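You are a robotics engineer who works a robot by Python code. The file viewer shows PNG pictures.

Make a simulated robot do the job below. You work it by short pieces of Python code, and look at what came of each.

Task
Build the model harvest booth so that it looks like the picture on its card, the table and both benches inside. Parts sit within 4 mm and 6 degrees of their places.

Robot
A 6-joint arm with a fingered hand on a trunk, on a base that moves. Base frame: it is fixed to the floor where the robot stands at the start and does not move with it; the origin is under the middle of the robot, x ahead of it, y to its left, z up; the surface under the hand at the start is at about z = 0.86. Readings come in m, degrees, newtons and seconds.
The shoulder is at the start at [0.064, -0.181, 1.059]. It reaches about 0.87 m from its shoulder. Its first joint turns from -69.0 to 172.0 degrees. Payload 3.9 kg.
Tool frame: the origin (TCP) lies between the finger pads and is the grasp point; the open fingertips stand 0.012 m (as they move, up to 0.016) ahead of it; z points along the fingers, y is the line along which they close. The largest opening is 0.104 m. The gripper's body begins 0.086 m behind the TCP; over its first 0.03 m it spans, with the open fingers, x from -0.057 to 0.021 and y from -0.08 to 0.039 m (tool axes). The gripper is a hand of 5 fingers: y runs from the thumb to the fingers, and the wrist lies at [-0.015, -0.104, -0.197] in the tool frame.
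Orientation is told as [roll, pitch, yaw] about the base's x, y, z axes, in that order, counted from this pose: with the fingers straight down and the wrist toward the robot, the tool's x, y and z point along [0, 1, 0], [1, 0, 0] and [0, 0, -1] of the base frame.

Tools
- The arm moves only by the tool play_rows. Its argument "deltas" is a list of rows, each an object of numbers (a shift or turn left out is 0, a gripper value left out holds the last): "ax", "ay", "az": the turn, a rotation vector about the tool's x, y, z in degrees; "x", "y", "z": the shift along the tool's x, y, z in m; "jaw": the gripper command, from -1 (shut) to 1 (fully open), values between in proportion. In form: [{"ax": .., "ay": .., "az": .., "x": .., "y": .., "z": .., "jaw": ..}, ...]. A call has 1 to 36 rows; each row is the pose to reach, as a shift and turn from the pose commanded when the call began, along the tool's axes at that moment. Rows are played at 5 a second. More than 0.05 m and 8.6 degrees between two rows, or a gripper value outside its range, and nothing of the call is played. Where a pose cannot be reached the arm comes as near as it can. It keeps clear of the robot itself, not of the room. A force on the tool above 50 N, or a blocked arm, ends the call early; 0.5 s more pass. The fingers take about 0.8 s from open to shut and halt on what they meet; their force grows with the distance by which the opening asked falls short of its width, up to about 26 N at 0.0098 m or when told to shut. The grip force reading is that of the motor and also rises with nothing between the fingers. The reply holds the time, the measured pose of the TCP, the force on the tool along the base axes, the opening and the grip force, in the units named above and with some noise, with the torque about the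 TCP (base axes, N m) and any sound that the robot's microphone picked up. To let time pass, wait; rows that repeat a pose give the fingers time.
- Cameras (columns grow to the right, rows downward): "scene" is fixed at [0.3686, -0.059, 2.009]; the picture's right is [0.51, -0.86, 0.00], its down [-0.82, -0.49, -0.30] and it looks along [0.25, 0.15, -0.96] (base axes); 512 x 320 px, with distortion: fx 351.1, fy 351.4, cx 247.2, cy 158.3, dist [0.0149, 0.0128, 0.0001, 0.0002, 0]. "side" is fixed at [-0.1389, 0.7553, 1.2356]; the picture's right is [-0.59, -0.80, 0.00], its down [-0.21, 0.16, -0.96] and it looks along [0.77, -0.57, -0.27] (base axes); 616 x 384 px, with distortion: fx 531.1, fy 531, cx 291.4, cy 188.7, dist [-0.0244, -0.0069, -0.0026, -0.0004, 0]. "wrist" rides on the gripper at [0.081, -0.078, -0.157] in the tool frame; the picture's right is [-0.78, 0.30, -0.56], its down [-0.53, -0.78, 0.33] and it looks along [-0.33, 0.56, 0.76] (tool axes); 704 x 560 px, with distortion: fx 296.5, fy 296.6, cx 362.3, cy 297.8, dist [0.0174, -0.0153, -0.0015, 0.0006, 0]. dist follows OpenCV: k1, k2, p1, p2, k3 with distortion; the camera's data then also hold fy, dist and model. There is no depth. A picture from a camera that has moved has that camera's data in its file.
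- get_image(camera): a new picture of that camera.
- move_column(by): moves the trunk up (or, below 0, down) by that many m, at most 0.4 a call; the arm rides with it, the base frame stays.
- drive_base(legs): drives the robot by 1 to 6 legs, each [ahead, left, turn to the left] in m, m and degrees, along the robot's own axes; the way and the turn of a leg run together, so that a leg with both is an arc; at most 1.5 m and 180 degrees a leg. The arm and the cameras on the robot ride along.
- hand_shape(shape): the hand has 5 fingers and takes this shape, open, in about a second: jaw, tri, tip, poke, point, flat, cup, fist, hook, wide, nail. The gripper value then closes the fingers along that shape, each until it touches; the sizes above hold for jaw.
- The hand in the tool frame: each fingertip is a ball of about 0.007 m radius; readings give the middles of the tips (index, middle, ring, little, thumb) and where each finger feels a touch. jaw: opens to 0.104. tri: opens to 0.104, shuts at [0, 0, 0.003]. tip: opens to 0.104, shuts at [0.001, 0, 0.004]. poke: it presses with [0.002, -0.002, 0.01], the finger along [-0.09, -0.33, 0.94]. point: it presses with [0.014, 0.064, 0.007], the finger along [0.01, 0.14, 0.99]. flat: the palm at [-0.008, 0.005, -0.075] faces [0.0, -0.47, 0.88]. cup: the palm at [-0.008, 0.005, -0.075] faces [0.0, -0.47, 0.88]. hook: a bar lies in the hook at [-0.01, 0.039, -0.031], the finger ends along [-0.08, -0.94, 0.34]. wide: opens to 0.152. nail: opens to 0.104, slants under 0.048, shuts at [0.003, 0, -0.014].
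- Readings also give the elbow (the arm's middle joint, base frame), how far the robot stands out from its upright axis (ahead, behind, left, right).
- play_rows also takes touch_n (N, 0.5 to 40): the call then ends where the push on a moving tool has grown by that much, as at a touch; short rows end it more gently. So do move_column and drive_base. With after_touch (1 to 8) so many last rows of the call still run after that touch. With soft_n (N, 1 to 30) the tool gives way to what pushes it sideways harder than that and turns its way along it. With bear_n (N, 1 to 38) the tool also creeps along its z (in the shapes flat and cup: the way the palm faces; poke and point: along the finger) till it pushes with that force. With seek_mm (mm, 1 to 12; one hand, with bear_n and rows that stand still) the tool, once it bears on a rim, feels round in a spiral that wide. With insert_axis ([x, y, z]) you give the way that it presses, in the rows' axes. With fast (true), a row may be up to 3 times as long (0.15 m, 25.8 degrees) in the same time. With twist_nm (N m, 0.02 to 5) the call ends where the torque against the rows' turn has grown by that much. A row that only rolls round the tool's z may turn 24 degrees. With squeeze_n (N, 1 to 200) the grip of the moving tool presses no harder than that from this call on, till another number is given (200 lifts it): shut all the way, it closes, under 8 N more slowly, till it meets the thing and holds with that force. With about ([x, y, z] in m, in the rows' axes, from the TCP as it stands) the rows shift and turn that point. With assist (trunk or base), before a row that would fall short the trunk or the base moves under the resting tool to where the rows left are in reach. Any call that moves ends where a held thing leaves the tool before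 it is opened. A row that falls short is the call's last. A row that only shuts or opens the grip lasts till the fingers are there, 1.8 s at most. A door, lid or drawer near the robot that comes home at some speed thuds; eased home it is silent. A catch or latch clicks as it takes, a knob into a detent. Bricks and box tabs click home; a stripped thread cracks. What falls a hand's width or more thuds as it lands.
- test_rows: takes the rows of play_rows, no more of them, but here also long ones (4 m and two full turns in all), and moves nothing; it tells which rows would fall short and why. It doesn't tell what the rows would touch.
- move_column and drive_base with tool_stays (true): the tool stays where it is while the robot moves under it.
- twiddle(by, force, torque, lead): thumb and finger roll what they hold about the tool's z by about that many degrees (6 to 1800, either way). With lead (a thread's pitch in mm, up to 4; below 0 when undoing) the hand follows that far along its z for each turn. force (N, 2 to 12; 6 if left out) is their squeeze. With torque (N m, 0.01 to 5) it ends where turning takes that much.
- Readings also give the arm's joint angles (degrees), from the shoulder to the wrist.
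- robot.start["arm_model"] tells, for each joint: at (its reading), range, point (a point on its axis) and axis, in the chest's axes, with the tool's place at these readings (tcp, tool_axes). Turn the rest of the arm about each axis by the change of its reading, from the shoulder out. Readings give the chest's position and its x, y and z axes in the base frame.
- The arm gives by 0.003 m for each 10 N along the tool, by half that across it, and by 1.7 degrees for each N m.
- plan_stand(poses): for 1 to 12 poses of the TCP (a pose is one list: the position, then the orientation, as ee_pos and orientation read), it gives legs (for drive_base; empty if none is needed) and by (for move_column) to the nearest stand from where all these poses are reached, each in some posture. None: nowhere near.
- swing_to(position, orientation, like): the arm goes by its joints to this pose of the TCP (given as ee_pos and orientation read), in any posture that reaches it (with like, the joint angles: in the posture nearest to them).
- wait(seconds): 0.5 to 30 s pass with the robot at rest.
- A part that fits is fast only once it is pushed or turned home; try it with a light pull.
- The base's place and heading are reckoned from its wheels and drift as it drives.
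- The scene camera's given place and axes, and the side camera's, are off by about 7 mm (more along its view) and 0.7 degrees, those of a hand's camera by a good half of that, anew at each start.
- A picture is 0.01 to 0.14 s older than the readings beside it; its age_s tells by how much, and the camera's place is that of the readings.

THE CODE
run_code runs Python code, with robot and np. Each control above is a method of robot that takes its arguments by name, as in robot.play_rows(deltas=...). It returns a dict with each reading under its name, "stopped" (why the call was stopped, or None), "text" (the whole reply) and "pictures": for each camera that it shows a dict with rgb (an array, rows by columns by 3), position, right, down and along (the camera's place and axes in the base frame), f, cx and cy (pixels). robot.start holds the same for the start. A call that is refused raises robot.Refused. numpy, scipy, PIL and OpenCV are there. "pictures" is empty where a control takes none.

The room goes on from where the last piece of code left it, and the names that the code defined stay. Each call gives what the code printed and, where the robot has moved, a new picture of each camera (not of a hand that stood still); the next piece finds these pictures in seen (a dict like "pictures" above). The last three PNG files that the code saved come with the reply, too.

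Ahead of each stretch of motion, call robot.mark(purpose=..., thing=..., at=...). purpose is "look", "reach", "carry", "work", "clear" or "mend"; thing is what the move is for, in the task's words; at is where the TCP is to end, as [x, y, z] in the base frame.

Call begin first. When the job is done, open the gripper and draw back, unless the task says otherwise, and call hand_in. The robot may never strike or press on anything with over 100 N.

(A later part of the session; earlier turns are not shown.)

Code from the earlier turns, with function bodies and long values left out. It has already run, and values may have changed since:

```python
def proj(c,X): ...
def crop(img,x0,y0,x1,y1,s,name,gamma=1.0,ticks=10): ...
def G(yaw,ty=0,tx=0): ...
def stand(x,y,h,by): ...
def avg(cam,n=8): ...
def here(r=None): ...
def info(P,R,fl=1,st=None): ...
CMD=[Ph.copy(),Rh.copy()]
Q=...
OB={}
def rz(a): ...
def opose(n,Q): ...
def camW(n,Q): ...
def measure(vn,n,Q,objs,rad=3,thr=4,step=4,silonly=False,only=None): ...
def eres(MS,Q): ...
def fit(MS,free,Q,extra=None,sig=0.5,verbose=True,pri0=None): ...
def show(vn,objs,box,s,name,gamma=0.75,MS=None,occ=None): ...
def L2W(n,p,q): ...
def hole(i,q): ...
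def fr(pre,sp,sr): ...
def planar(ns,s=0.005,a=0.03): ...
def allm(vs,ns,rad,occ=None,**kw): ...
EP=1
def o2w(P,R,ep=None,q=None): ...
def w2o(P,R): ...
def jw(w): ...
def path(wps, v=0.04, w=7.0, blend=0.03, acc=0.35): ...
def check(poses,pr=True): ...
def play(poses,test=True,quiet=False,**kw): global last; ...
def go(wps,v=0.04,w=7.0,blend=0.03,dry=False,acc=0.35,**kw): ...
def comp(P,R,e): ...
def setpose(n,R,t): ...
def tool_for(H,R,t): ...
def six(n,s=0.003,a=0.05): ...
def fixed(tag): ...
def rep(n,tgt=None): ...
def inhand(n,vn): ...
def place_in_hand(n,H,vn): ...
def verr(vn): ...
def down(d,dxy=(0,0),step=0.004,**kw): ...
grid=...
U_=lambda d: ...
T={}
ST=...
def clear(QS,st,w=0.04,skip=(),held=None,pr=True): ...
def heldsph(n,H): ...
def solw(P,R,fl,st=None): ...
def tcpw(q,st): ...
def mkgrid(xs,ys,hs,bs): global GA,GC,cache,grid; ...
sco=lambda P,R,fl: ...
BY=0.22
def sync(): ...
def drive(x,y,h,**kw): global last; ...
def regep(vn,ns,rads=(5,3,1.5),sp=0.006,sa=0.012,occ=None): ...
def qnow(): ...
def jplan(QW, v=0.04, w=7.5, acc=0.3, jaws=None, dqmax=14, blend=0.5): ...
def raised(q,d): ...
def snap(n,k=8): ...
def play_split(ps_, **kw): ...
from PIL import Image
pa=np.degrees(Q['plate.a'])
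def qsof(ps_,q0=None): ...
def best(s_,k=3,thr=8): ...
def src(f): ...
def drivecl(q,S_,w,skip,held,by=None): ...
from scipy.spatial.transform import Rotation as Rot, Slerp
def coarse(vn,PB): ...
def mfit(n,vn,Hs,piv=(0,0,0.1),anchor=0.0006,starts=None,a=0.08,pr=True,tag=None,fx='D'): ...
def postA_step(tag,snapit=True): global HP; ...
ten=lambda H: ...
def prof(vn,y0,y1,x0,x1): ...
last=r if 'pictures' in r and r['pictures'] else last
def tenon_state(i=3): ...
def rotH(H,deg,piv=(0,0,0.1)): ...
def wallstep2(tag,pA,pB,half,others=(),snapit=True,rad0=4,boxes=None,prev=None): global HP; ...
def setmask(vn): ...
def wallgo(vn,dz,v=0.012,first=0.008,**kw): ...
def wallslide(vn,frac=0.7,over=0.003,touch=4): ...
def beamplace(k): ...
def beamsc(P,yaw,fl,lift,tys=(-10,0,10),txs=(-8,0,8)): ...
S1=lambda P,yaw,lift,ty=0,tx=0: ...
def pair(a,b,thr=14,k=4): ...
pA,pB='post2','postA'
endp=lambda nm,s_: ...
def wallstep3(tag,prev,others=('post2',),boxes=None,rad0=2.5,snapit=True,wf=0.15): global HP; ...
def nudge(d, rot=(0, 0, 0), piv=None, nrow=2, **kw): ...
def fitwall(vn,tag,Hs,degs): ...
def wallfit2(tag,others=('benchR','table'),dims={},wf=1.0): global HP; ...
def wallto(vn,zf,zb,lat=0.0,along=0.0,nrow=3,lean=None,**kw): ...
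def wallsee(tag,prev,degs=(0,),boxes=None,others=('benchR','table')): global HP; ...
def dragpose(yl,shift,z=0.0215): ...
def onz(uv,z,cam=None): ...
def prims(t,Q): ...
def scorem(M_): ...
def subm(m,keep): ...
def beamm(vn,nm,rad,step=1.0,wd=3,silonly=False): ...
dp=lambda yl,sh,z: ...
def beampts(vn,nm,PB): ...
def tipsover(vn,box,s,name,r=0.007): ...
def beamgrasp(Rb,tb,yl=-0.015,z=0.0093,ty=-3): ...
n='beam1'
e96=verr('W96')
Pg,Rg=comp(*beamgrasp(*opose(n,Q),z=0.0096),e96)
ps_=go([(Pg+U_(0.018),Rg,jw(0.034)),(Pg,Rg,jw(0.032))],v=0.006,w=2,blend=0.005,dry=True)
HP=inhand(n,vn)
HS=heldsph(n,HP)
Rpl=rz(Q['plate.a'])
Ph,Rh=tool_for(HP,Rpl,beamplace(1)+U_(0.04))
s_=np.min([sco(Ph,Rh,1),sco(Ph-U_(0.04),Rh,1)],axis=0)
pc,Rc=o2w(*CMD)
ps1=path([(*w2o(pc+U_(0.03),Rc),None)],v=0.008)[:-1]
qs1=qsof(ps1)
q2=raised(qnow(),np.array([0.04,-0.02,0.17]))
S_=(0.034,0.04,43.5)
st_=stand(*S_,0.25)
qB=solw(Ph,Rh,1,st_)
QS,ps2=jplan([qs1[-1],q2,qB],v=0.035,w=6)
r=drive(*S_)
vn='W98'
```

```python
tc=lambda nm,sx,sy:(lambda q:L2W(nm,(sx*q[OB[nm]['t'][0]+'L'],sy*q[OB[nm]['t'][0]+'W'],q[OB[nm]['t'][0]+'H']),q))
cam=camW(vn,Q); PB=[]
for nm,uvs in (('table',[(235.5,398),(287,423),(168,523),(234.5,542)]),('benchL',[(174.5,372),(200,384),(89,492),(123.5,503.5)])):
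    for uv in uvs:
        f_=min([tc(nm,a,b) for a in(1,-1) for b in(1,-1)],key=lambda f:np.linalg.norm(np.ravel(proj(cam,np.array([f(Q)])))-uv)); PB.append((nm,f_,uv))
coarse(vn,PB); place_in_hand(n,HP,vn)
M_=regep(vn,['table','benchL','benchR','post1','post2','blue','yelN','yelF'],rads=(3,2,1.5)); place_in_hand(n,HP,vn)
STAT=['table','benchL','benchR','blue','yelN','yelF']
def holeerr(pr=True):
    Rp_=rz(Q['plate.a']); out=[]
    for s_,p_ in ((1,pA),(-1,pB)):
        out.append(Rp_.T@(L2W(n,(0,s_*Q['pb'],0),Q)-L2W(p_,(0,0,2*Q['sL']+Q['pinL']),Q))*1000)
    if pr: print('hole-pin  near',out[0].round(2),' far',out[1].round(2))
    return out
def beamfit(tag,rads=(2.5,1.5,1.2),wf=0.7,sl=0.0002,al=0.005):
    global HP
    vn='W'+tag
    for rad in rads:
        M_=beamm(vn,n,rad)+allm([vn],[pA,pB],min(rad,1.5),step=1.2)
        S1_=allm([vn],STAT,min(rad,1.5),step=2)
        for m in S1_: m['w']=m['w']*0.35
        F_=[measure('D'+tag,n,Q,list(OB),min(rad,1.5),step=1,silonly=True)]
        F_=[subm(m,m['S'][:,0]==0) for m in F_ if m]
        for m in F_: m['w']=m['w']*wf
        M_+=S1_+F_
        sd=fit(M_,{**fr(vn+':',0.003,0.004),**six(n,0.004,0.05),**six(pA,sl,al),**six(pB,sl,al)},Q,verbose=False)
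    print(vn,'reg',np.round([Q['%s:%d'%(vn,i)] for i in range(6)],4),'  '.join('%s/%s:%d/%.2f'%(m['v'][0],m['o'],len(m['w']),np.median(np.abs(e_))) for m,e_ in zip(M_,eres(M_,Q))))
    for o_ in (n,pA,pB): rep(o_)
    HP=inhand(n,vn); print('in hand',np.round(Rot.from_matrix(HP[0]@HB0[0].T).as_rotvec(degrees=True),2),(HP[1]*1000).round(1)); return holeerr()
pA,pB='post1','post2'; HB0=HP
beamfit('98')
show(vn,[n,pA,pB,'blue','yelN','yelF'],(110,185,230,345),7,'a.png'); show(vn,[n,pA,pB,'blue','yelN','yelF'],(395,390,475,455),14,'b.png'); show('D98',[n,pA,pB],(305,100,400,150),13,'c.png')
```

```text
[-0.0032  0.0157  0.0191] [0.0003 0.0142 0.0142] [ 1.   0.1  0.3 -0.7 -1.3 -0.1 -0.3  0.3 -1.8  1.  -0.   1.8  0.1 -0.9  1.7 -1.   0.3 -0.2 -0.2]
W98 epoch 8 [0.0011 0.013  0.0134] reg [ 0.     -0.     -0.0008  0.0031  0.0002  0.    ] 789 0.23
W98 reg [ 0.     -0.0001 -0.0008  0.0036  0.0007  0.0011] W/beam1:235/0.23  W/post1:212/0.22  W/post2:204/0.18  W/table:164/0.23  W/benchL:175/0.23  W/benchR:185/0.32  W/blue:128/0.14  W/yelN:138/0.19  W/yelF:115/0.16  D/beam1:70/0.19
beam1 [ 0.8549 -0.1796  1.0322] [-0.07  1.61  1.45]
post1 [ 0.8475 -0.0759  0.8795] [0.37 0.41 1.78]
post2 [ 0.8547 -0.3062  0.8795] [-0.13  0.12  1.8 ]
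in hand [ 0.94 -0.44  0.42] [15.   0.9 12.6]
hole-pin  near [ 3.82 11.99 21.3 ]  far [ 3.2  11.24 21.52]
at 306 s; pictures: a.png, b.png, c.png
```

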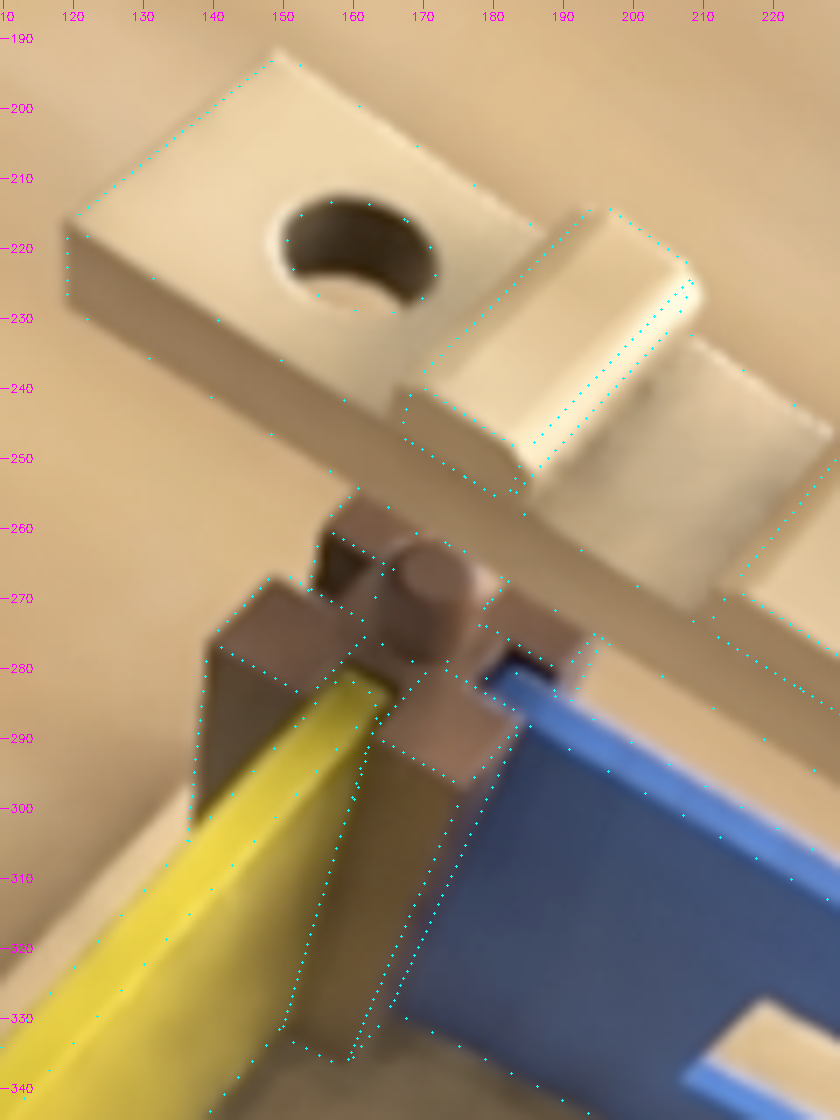

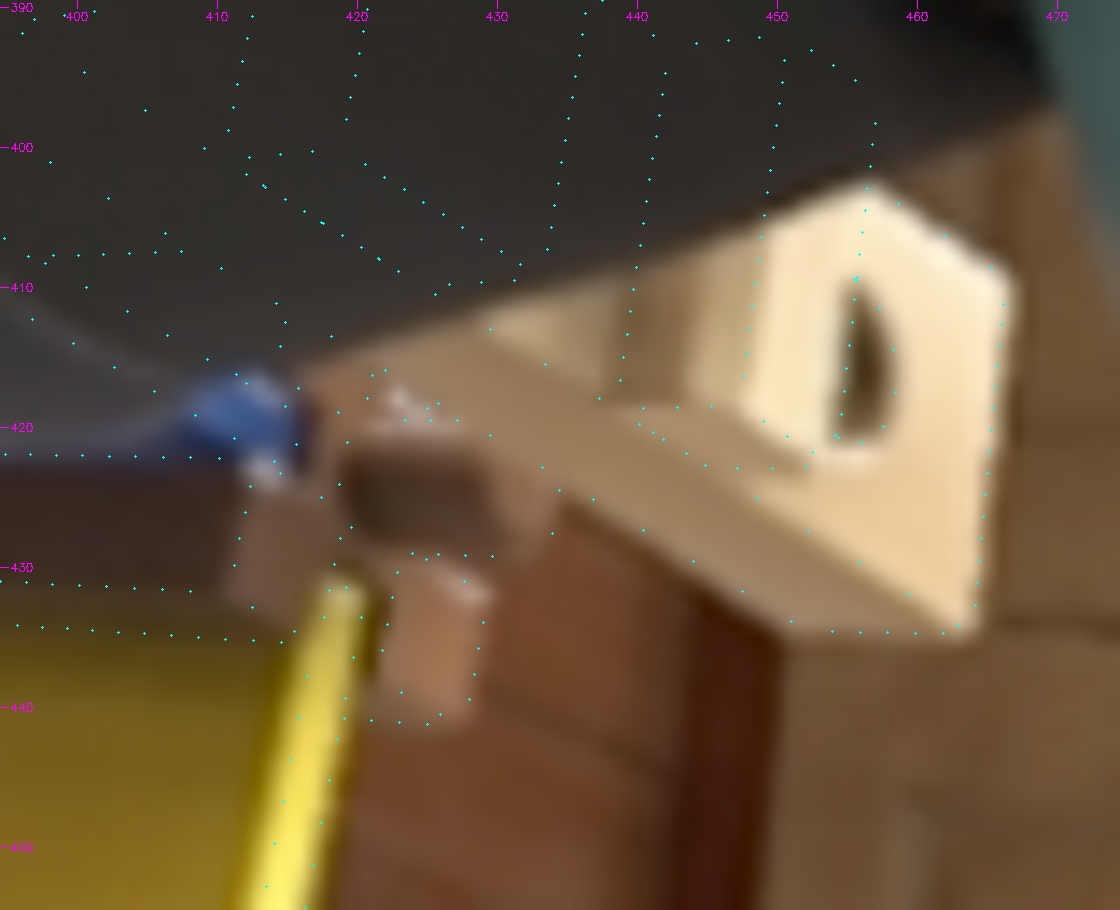

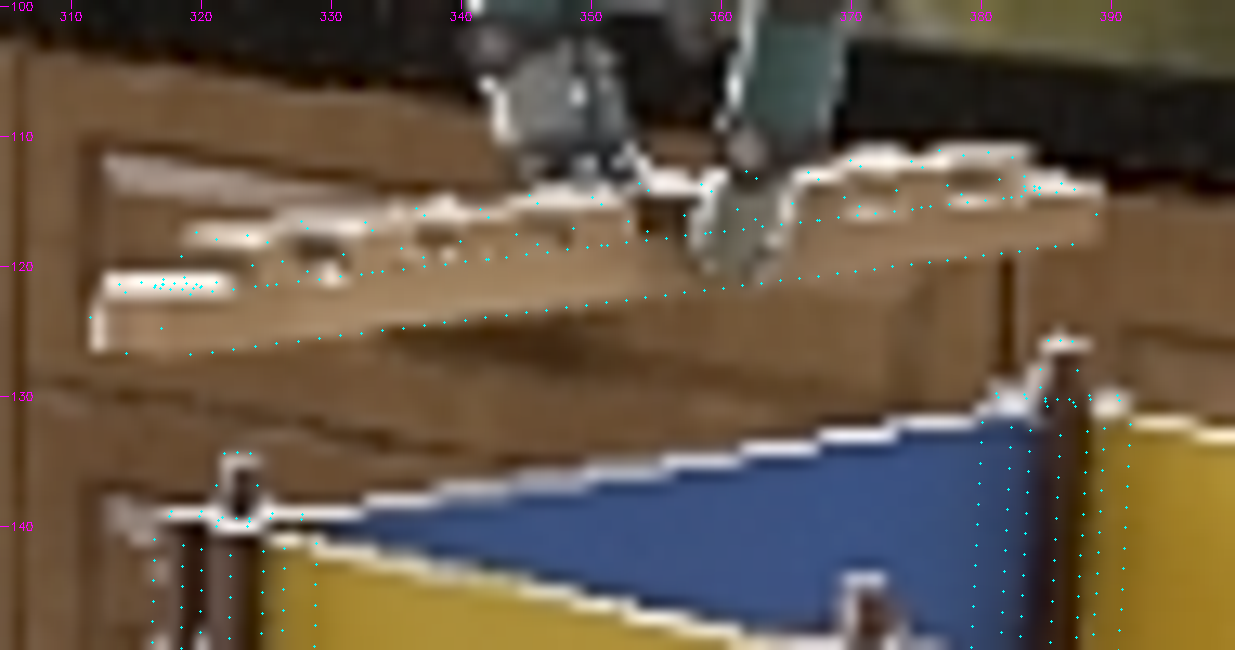

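```python
def pintops(): return [L2W(p_,(0,0,2*Q['sL']+Q['pinL']),Q) for p_ in (pA,pB)]
def beamtarget(zn,zf,off=(0,0)):
    a,b=pintops(); a=a+U_(zn); b=b+U_(zf); u=(a-b)/np.linalg.norm(a-b); x=np.cross(u,[0,0,1.]); x/=np.linalg.norm(x)
    return np.c_[x,u,np.cross(x,u)],(a+b)/2+[off[0],off[1],0]
def beamto(vn,zn,zf,first=0.006,v=0.006,**kw):
    Pt,Rt=comp(*tool_for(HP,*beamtarget(zn,zf)),verr(vn)); pc,Rc=o2w(*CMD)
    rot=np.degrees(Rot.from_matrix(Rt@Rc.T).as_rotvec()); print('move',np.round((Pt-pc)*1000,2),rot.round(2))
    if first: return go([(Pt+U_(first),Rt),(Pt,Rt)],v=v,w=1.5,blend=0.004,**kw)
    return nudge(Pt-pc,rot,**kw)
def beamsee(tag,prev,boxes=None):
    vn='W'+tag; snap(vn); fixed(tag); setmask(vn)
    for i in range(6): Q['%s:%d'%(vn,i)]=Q['%s:%d'%(prev,i)]
    place_in_hand(n,HP,vn)
    for rad in (3,1.5):
        M_=allm([vn],[pA,pB]+STAT,rad,step=2,silonly=rad>2); fit(M_,fr(vn+':',0.003,0.004),Q,verbose=False)
    place_in_hand(n,HP,vn)
    for rad in (5,3):
        fit(beamm(vn,n,rad),six(n,0.0007,0.02),Q,verbose=False)
    out=beamfit(tag,rads=(2,1.5,1.2))
    for b_,f_ in zip(boxes or BB,'abc'): show(b_[0]+tag,[n,pA,pB]+STAT[3:],b_[1],b_[2],f_+'.png')
    return out
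BB=[('W',(110,185,220,305),8),('W',(415,390,480,450),14),('D',(305,110,400,150),13)]
r=beamto('W98',0.0035,0.0035,touch_n=3)
beamsee('99','W98')
```

```text
move [ -3.46 -11.74 -17.94] [ 0.1  -1.6   0.16]
rows 6 margin 50 slack 0.060 elbow z 1.198 max dq 3 err 0.0000 end q [ 18.  65.   0.  63.  45. -60.  20.]
{'stopped': None, 'clock': 308.3, 'ee_pos': [0.8458, -0.2219, 1.0293], 'orientation': [-2.5, -0.8, 1.8], 'ft_force': [-0.4, 0.4, -0.1], 'torque': [0.0, 0.01, 0.03], 'gripper_width': 0.0172, 'grasp_force': 7.8}
fingertips: [[0.0093, 0.0164, 0.0035], [-0.0097, 0.0152, 0.0038], [-0.0249, -0.0039, -0.0662], [-0.0365, -0.0064, -0.071], [0.0007, -0.015, 0.0032]]
touch: [[0.0082, 0.0106, 0.0026], [-0.0089, 0.0093, 0.0039], -, -, [-0.0001, -0.009, 0.0033]]
joints allow a turn about the tool's z of: [70.0, -30.0]
W99 reg [-0.0008  0.0006 -0.0005  0.0023 -0.0013  0.0023] W/beam1:238/0.20  W/post1:206/0.15  W/post2:163/0.16  W/table:172/0.18  W/benchL:124/0.14  W/benchR:188/0.33  W/blue:59/0.24  W/yelN:117/0.12  W/yelF:109/0.21  D/beam1:70/0.18
beam1 [ 0.8508 -0.1905  1.0146] [0.2  0.49 1.55]
post1 [ 0.8476 -0.0762  0.8794] [0.22 0.15 1.95]
post2 [ 0.8546 -0.3062  0.8795] [-0.12 -0.05  1.89]
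in hand [ 1.58 -0.44  0.31] [14.9  0.7 12.6]
hole-pin  near [-0.15  1.11  4.28]  far [-0.48  0.49  3.39]
at 308 s; pictures: scene, wrist, side, a.png, b.png, c.png
```

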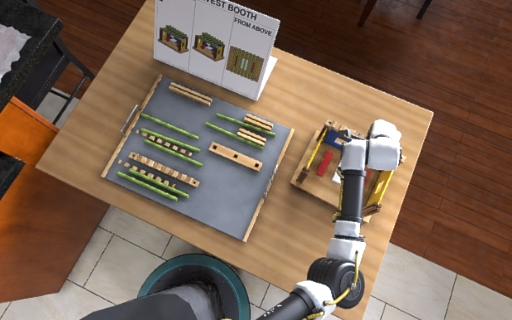

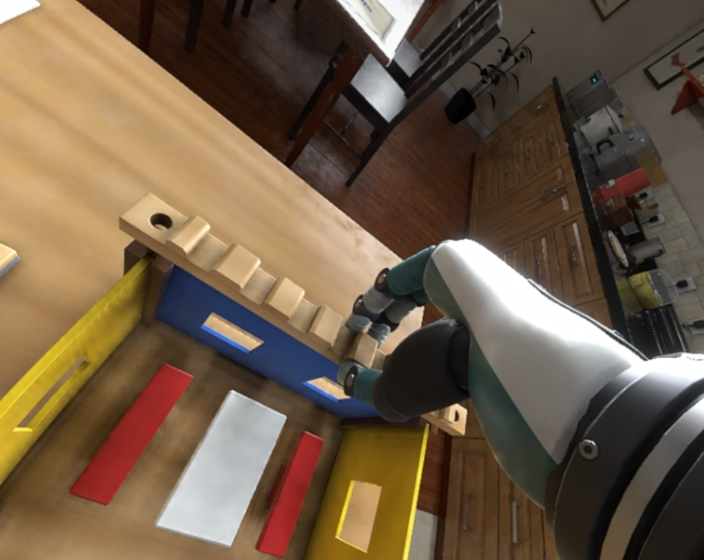

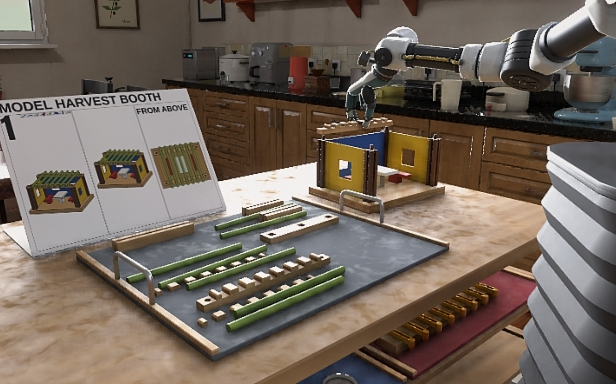

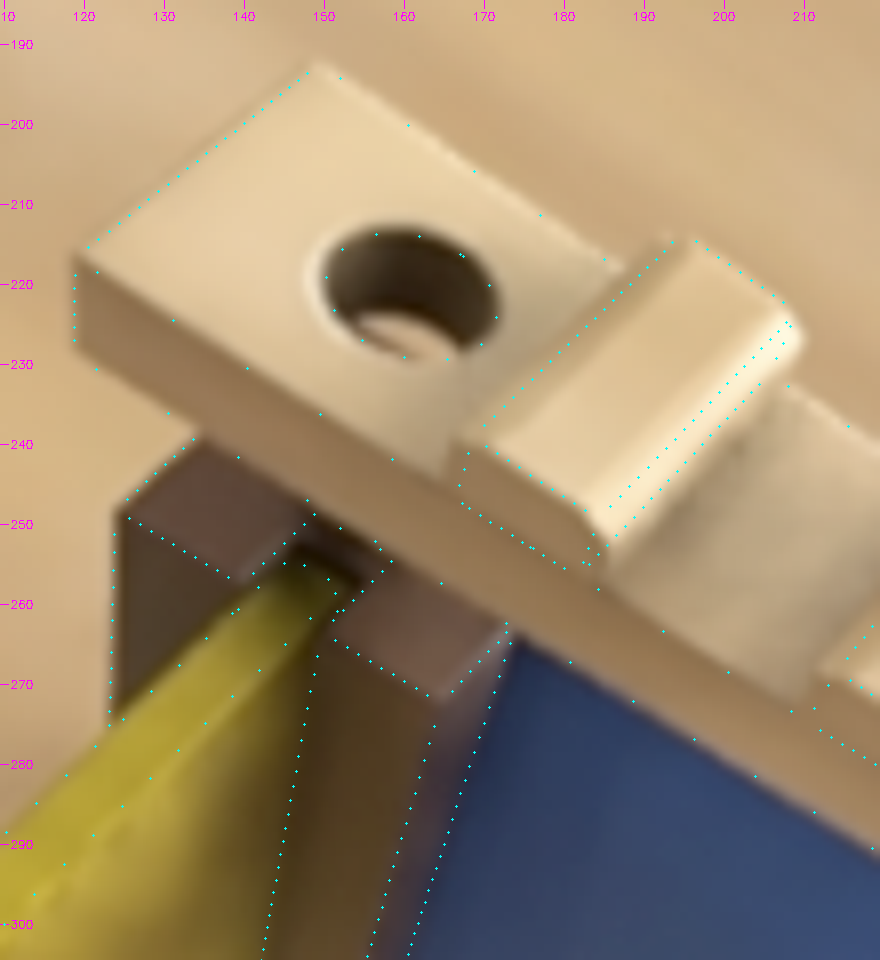

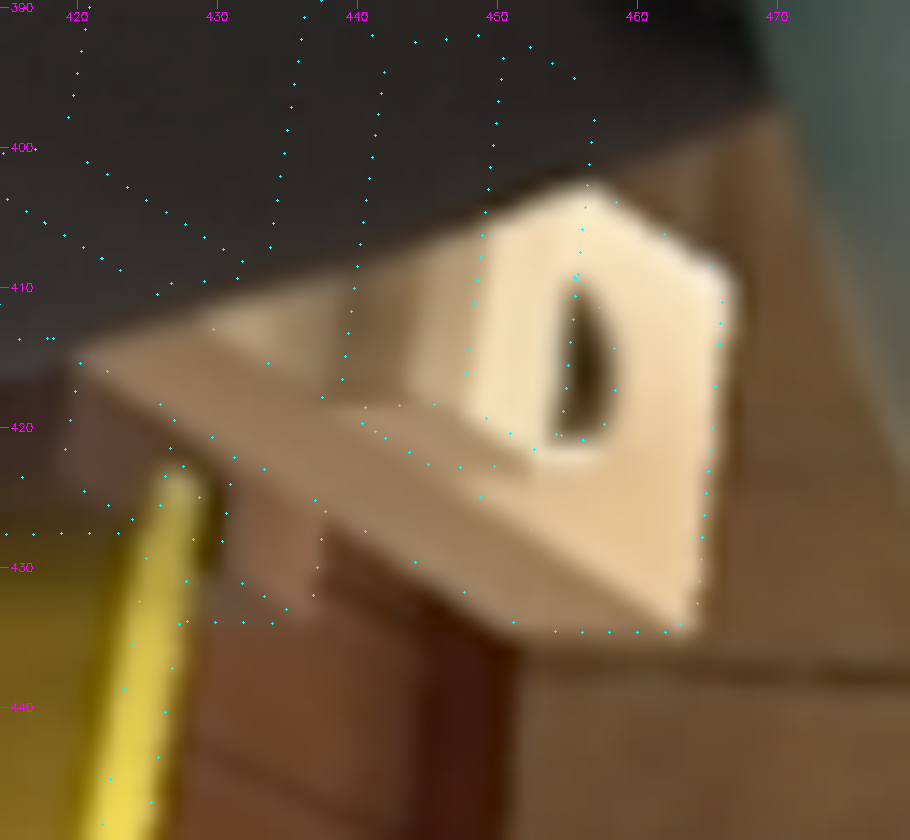

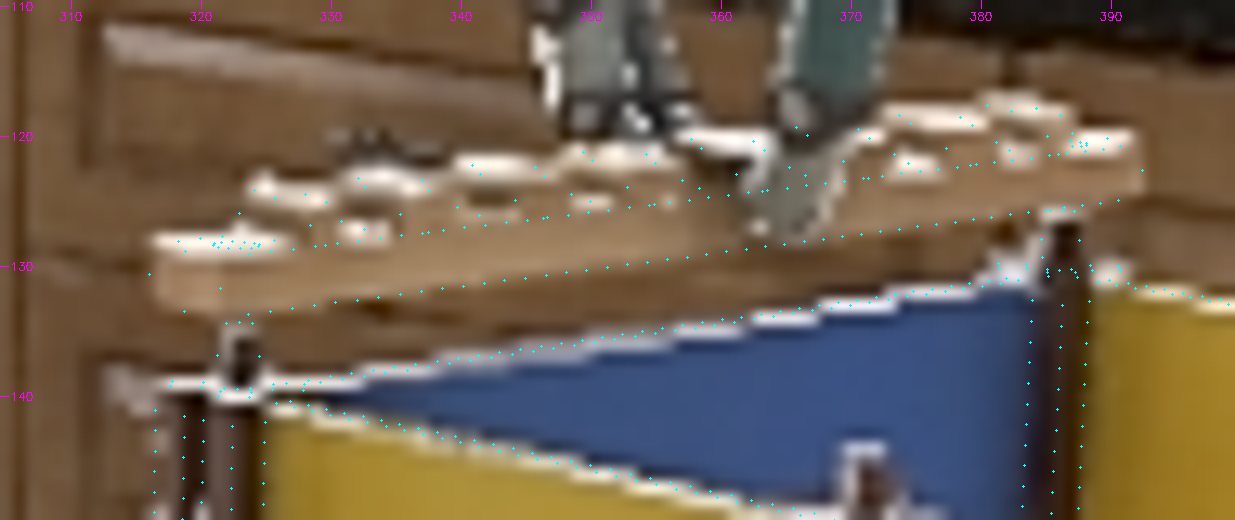

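```python
robot.mark(purpose='work',thing='back beam',at=[float(x) for x in CMD[0]-U_(0.015)])
r=down(0.008,dxy=(0.0003,-0.0008),step=0.002,touch_n=2.5)
beamsee('100','W99')
```

```text
{'stopped': None, 'clock': 309.4, 'ee_pos': [0.8468, -0.224, 1.0214], 'orientation': [-2.5, -0.8, 1.8], 'ft_force': [0.3, 0.1, -0.9], 'torque': [0.0, 0.02, 0.02], 'gripper_width': 0.0172, 'grasp_force': 7.8}
fingertips: [[0.0093, 0.0164, 0.0035], [-0.0097, 0.0152, 0.0038], [-0.0249, -0.0039, -0.0662], [-0.0365, -0.0064, -0.071], [0.0007, -0.015, 0.0032]]
touch: [[0.0083, 0.0107, 0.0033], [-0.009, 0.0101, 0.0041], -, -, [-0.0003, -0.0108, 0.0033]]
joints allow a turn about the tool's z of: [70.0, -30.0]
W100 reg [-0.0016  0.0002 -0.0004  0.0024 -0.0034  0.002 ] W/beam1:239/0.22  W/post1:188/0.15  W/post2:156/0.19  W/table:194/0.25  W/benchL:137/0.22  W/benchR:190/0.43  W/blue:75/0.20  W/yelN:107/0.16  W/yelF:113/0.37  D/beam1:64/0.16
beam1 [ 0.8503 -0.192   1.0075] [0.1  0.65 1.55]
post1 [ 0.8477 -0.0762  0.8794] [ 0.18 -0.04  1.91]
post2 [ 0.8544 -0.3063  0.8795] [-0.08 -0.27  1.97]
in hand [ 1.93 -0.52  0.27] [15.1  0.8 12.7]
hole-pin  near [-0.4  -0.43 -3.03]  far [-0.33 -0.79 -3.49]
at 309 s; pictures: scene, wrist, side, a.png, b.png, c.png
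```

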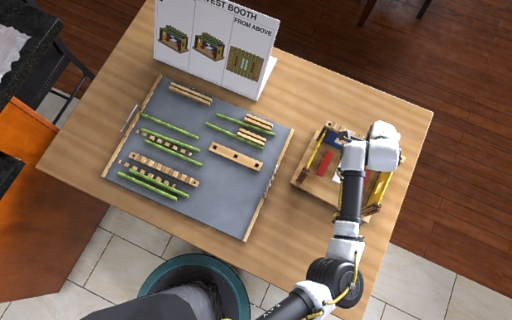

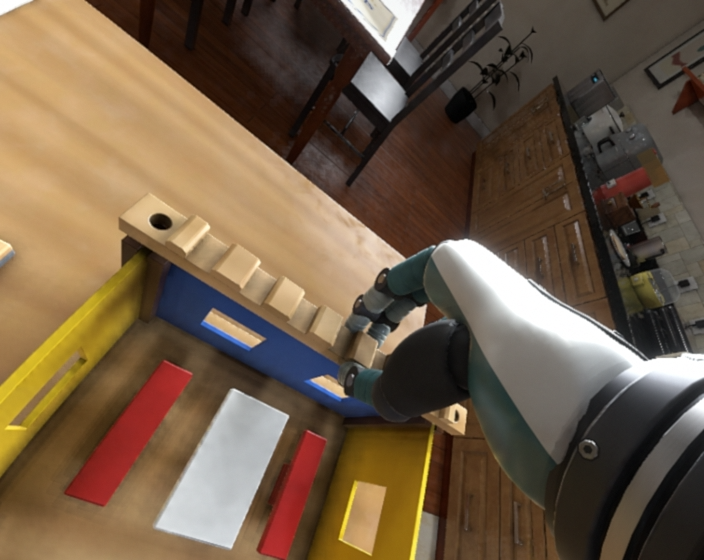

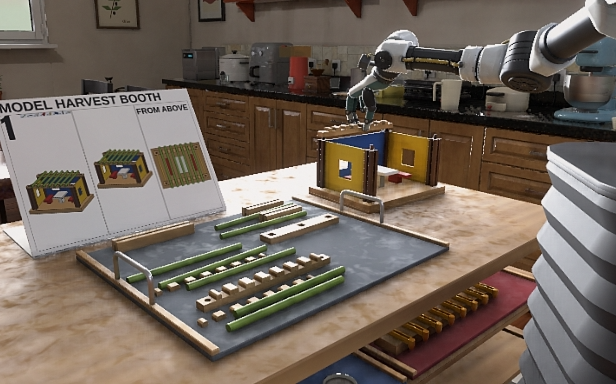

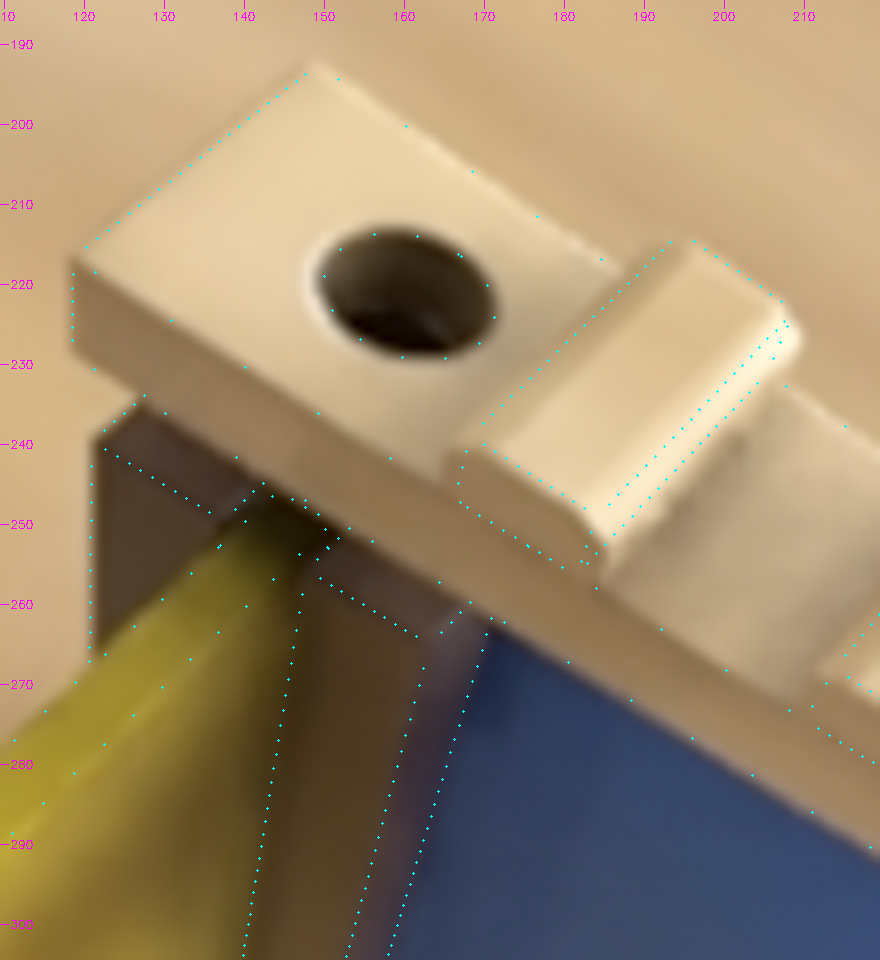

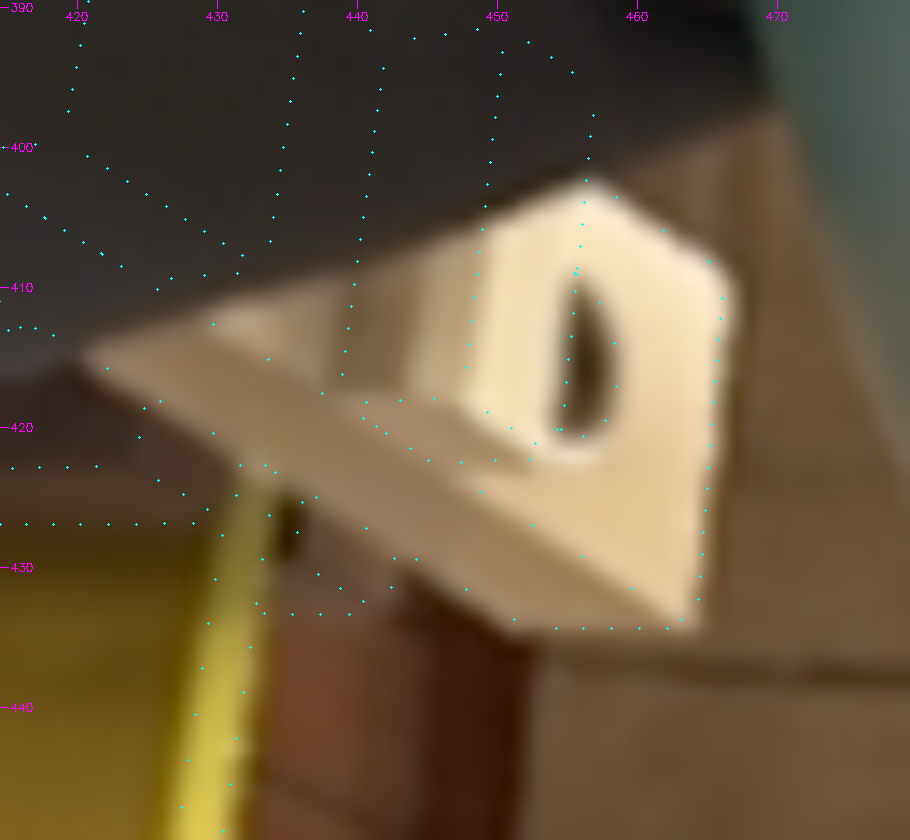

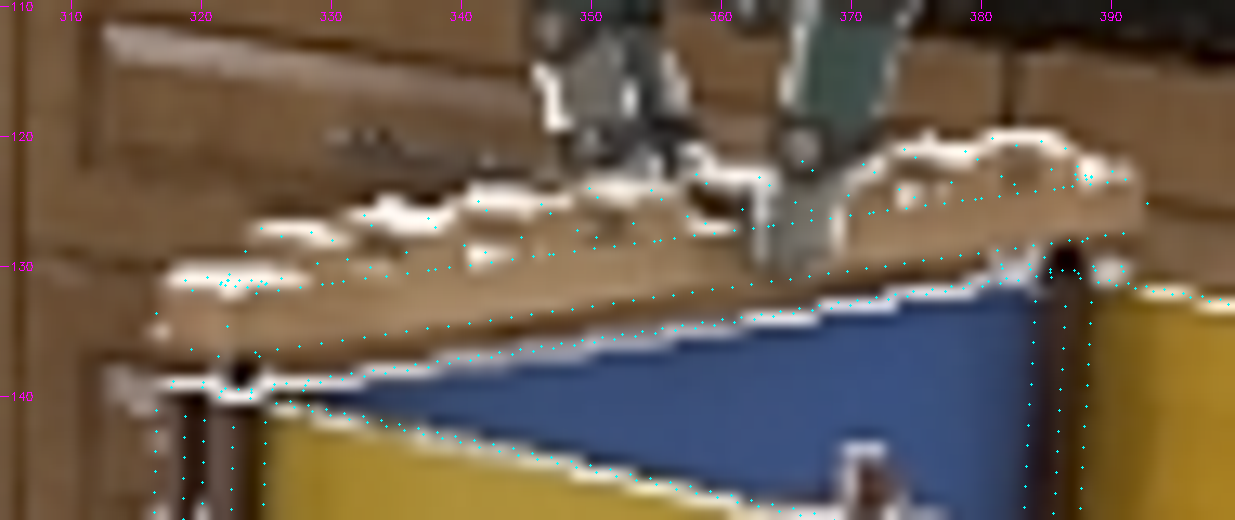

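```python
r=down(0.0115,dxy=(0.0003,0.0004),step=0.002,touch_n=3)
beamsee('101','W100')
```

```text
{'stopped': "stopped in row 6: the force on the tool changed by as much as was asked; the commanded pose now lies on the row's line, as far along as the tool got", 'clock': 311.2, 'ee_pos': [0.8486, -0.2234, 1.0128], 'orientation': [-2.4, -0.7, 1.9], 'ft_force': [0.7, -0.3, 0.9], 'torque': [-0.01, 0.03, -0.01], 'gripper_width': 0.0173, 'grasp_force': 8.3}
fingertips: [[0.0094, 0.0152, 0.0026], [-0.0097, 0.0152, 0.0038], [-0.0249, -0.0039, -0.0662], [-0.0365, -0.0064, -0.071], [0.0007, -0.015, 0.0032]]
touch: [[0.0089, 0.0106, 0.0027], [-0.0086, 0.0097, 0.004], -, -, [-0.0005, -0.0103, 0.0021]]
joints allow a turn about the tool's z of: [70.0, -30.0]
stopped in row 6: the force on the tool changed by as much as was asked; the commanded pose now lies on the row's line, as far along as the tool got
W101 reg [-0.0014  0.001  -0.0007  0.0012 -0.0039 -0.0013] W/beam1:238/0.23  W/post1:190/0.15  W/post2:130/0.19  W/table:209/0.25  W/benchL:131/0.24  W/benchR:183/0.35  W/blue:73/0.43  W/yelN:97/0.09  W/yelF:102/0.21  D/beam1:70/0.18
beam1 [ 0.851  -0.1914  0.9998] [-0.19  0.43  1.57]
post1 [ 0.8476 -0.0763  0.8795] [-0.05  0.41  1.81]
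post2 [ 0.8542 -0.3063  0.8794] [ 0.04 -0.01  1.9 ]
in hand [ 1.59 -0.82  0.22] [14.9  0.8 12.3]
hole-pin  near [ -0.64  -0.32 -11.37]  far [  0.05   0.02 -10.57]
at 311 s; pictures: scene, wrist, side, a.png, b.png, c.png
```

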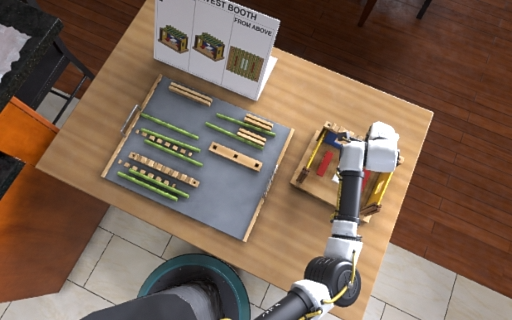

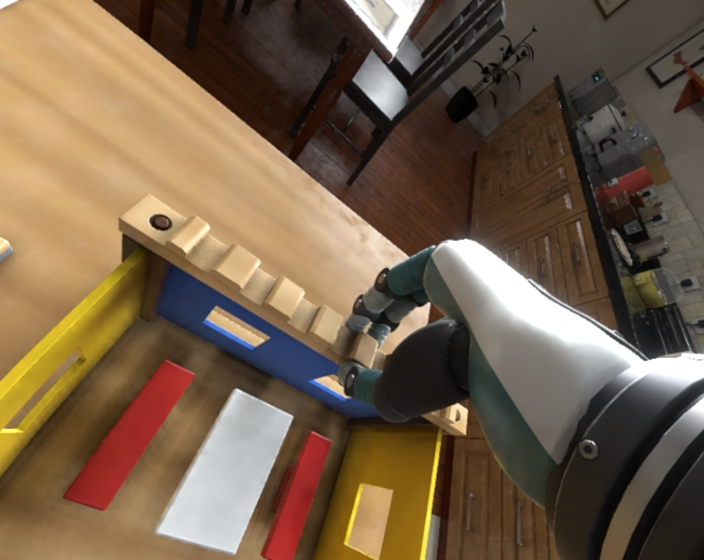

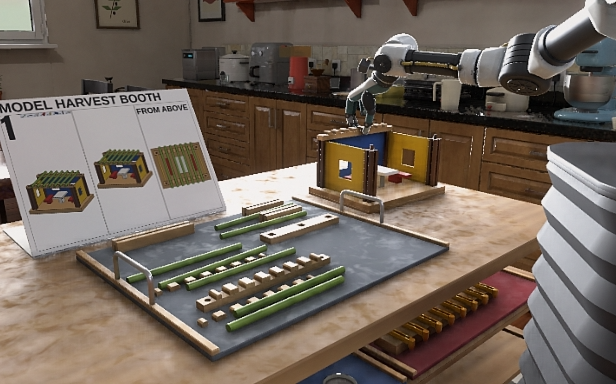

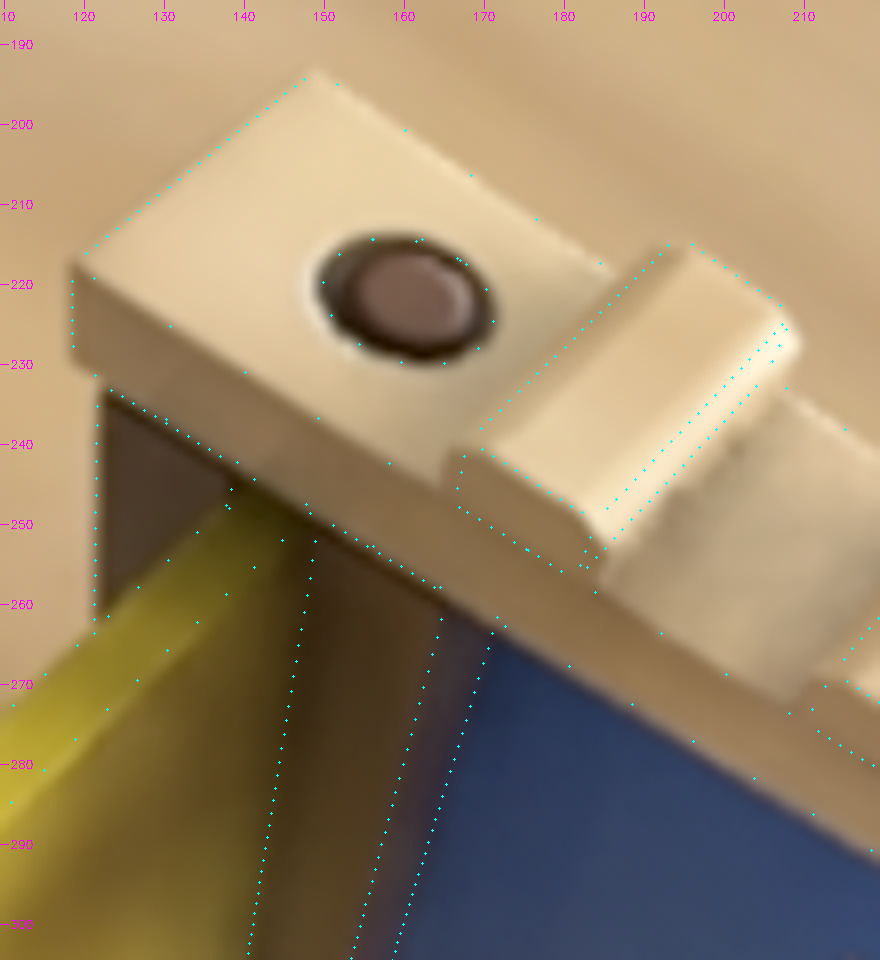

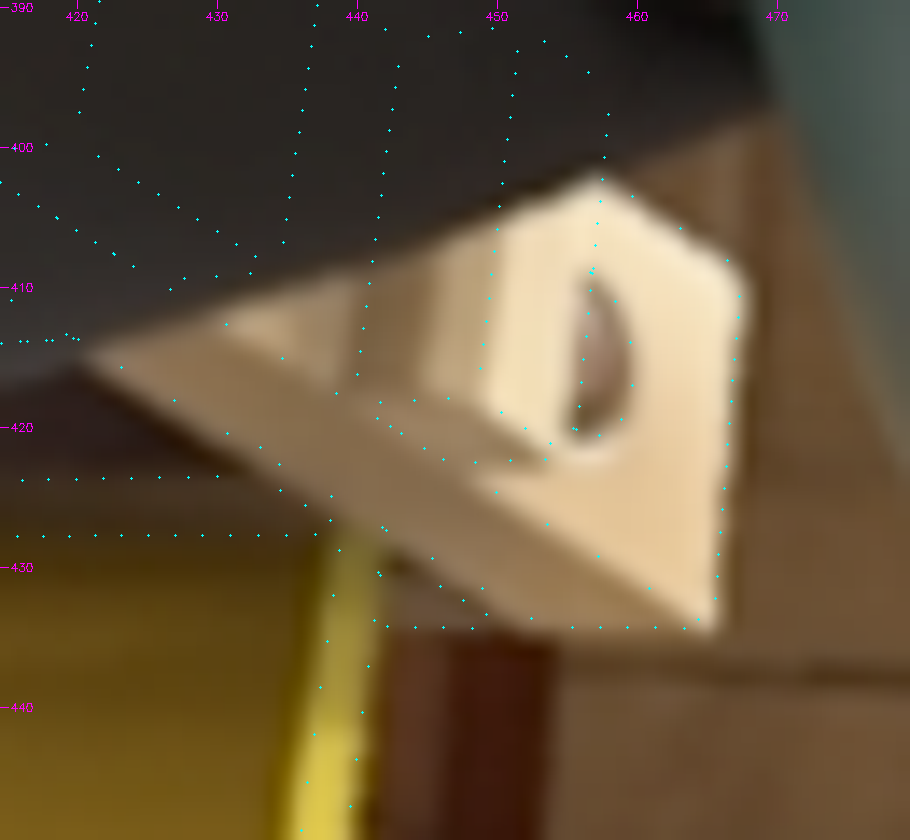

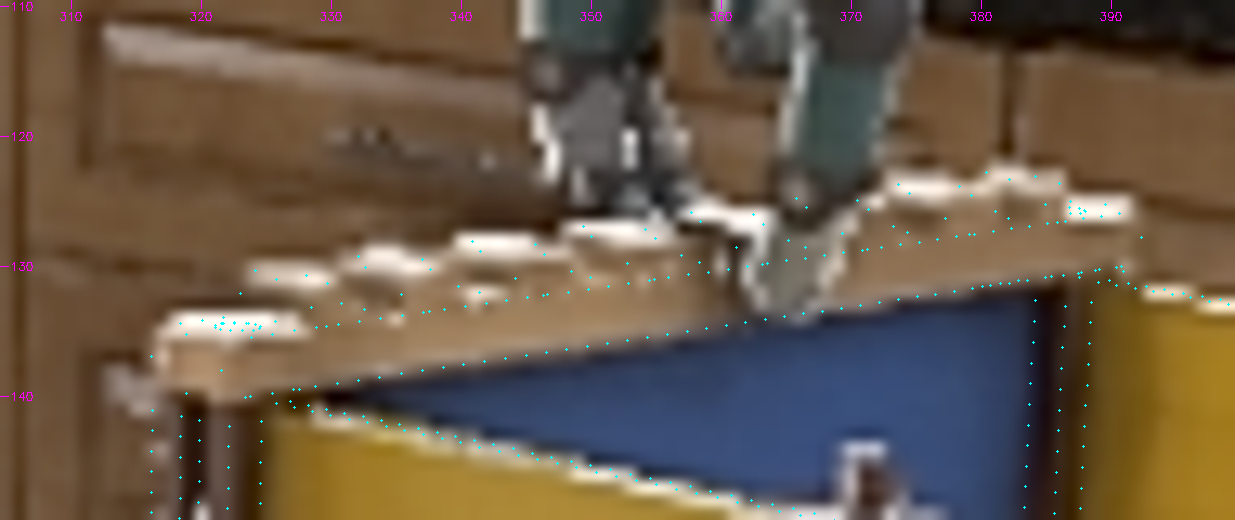

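```python
setpose('beam1',rz(Q['plate.a']),beamplace(1))
for p_,i_ in (('post1',1),('post2',2)): setpose(p_,rz(Q['plate.a']),hole(i_,Q))
ZP=0.12+Q['mH']+Q['oR']
def notch(k,off=0.0): return L2W('plate',(off,(k-3)*0.03,ZP),Q)
for by in (0.22,0.25,0.28):
    mkgrid([0,0.02,0.05],np.arange(-0.02,0.401,0.03),np.arange(20,66,5),[by]); print('BY',by)
    for k in (0,3,6):
        o={}
        for ty in (0,6):
            for tx in (0,-12,-24):
                R_=G(pa-90,ty,tx); o[ty,tx]=np.minimum(sco(notch(k)+U_(0.006),R_,1),sco(notch(k)+U_(0.04),R_,1))
        T['pp',by,k]=o
        print('  notch',k,{kk:(np.round(grid[v.argmax()],2)[:3].tolist(),round(v.max())) for kk,v in o.items()})
```

```text
BY 0.22
  notch 0 {(0, 0): ([0.01, 0.07, 50.0], 13), (0, -12): ([0.03, 0.07, 40.0], 13), (0, -24): ([0.03, 0.13, 50.0], 15), (6, 0): ([0.01, 0.1, 45.0], 17), (6, -12): ([0.03, 0.13, 45.0], 16), (6, -24): ([0.03, 0.13, 45.0], 17)}
  notch 3 {(0, 0): ([0.0, 0.16, 50.0], 13), (0, -12): ([0.02, 0.19, 45.0], 13), (0, -24): ([0.02, 0.22, 50.0], 13), (6, 0): ([0.02, 0.19, 40.0], 17), (6, -12): ([0.02, 0.22, 45.0], 19), (6, -24): ([0.02, 0.19, 45.0], 15)}
  notch 6 {(0, 0): ([0.02, 0.25, 45.0], 13), (0, -12): ([0.01, 0.28, 50.0], 15), (0, -24): ([0.01, 0.28, 50.0], 13), (6, 0): ([0.01, 0.28, 45.0], 17), (6, -12): ([0.01, 0.28, 45.0], 16), (6, -24): ([0.01, 0.31, 50.0], 15)}
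BY 0.25
  notch 0 {(0, 0): ([0.03, 0.07, 45.0], 13), (0, -12): ([0.03, 0.1, 50.0], 15), (0, -24): ([0.03, 0.1, 50.0], 14), (6, 0): ([0.01, 0.07, 45.0], 17), (6, -12): ([0.03, 0.13, 45.0], 17), (6, -24): ([0.03, 0.13, 50.0], 16)}
  notch 3 {(0, 0): ([0.02, 0.16, 45.0], 13), (0, -12): ([0.02, 0.19, 50.0], 15), (0, -24): ([0.02, 0.16, 50.0], 13), (6, 0): ([0.02, 0.19, 45.0], 18), (6, -12): ([0.02, 0.19, 45.0], 17), (6, -24): ([0.02, 0.19, 50.0], 15)}
  notch 6 {(0, 0): ([0.02, 0.25, 50.0], 15), (0, -12): ([0.02, 0.25, 50.0], 14), (0, -24): ([0.01, 0.28, 55.0], 14), (6, 0): ([-0.0, 0.22, 50.0], 17), (6, -12): ([0.02, 0.25, 45.0], 16), (6, -24): ([0.01, 0.28, 50.0], 14)}
BY 0.28
  notch 0 {(0, 0): ([0.03, 0.07, 50.0], 15), (0, -12): ([0.03, 0.07, 50.0], 14), (0, -24): ([0.03, 0.1, 55.0], 14), (6, 0): ([0.03, 0.1, 45.0], 19), (6, -12): ([0.03, 0.07, 45.0], 17), (6, -24): ([0.03, 0.1, 50.0], 14)}
  notch 3 {(0, 0): ([0.02, 0.16, 50.0], 15), (0, -12): ([0.02, 0.16, 50.0], 12), (0, -24): ([0.02, 0.16, 55.0], 14), (6, 0): ([0.02, 0.16, 45.0], 19), (6, -12): ([0.02, 0.19, 50.0], 17), (6, -24): ([0.02, 0.16, 55.0], 14)}
  notch 6 {(0, 0): ([0.02, 0.22, 50.0], 15), (0, -12): ([0.02, 0.25, 55.0], 13), (0, -24): ([0.02, 0.22, 55.0], 12), (6, 0): ([0.02, 0.22, 45.0], 16), (6, -12): ([-0.0, 0.22, 55.0], 18), (6, -24): ([-0.0, 0.22, 60.0], 15)}
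at 311 s; pictures: none, as the robot has not moved
```

```python
c=avg('scene',5); Image.fromarray(crop(c['rgb'],60,20,460,320,3,None,0.75,20)).save('a.png')
c=avg('side',5); Image.fromarray(crop(c['rgb'],0,60,616,384,2,None,0.75,20)).save('b.png')
print(last['robot x, y, heading'],last['joint angles'],BY,EP,[Q['E%d%s'%(EP,k)] for k in 'xya'])
Rb,tb=opose('beam2',Q); print(Rb,tb)
Pg,Rg=beamgrasp(Rb,tb,z=0.0096); print(Pg,Rg)
print(list(ST), list(OB))
print(len(grid),grid.min(0),grid.max(0))
```

```text
[0.032, 0.0417, 43.6] [17.0, 64.0, 0.0, 62.6, 44.6, -58.4, 20.3] 0.25 8 [0.0010654368730433606, 0.013018610569369354, 0.013432423625237657]
[[ 0.9942 -0.1079  0.    ]
 [ 0.1079  0.9942  0.    ]
 [ 0.      0.      1.    ]] [0.4895 0.3309 0.8678]
[0.4911 0.3162 0.881 ] [[-0.1078  0.9942  0.0056]
 [ 0.9928  0.1079 -0.052 ]
 [-0.0523  0.     -0.9986]]
['tabletop', 'tray', 'handleR', 'handleL', 'frack', 'rackN', 'rackF', 'card'] ['plate', 'benchR', 'benchL', 'table', 'post1', 'post2', 'postB', 'postA', 'beam1', 'beam2', 'blue', 'yelN', 'yelF', 'pole1', 'pole2', 'pole3', 'pole4', 'pole5', 'pole6', 'pole7', 'rackB', 'rackYN', 'rackYF', 'combA', 'combB']
450 [-0.0482 -0.02   20.      0.28  ] [ 0.0409  0.4    65.      0.28  ]
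at 311 s; pictures: a.png, b.png
```

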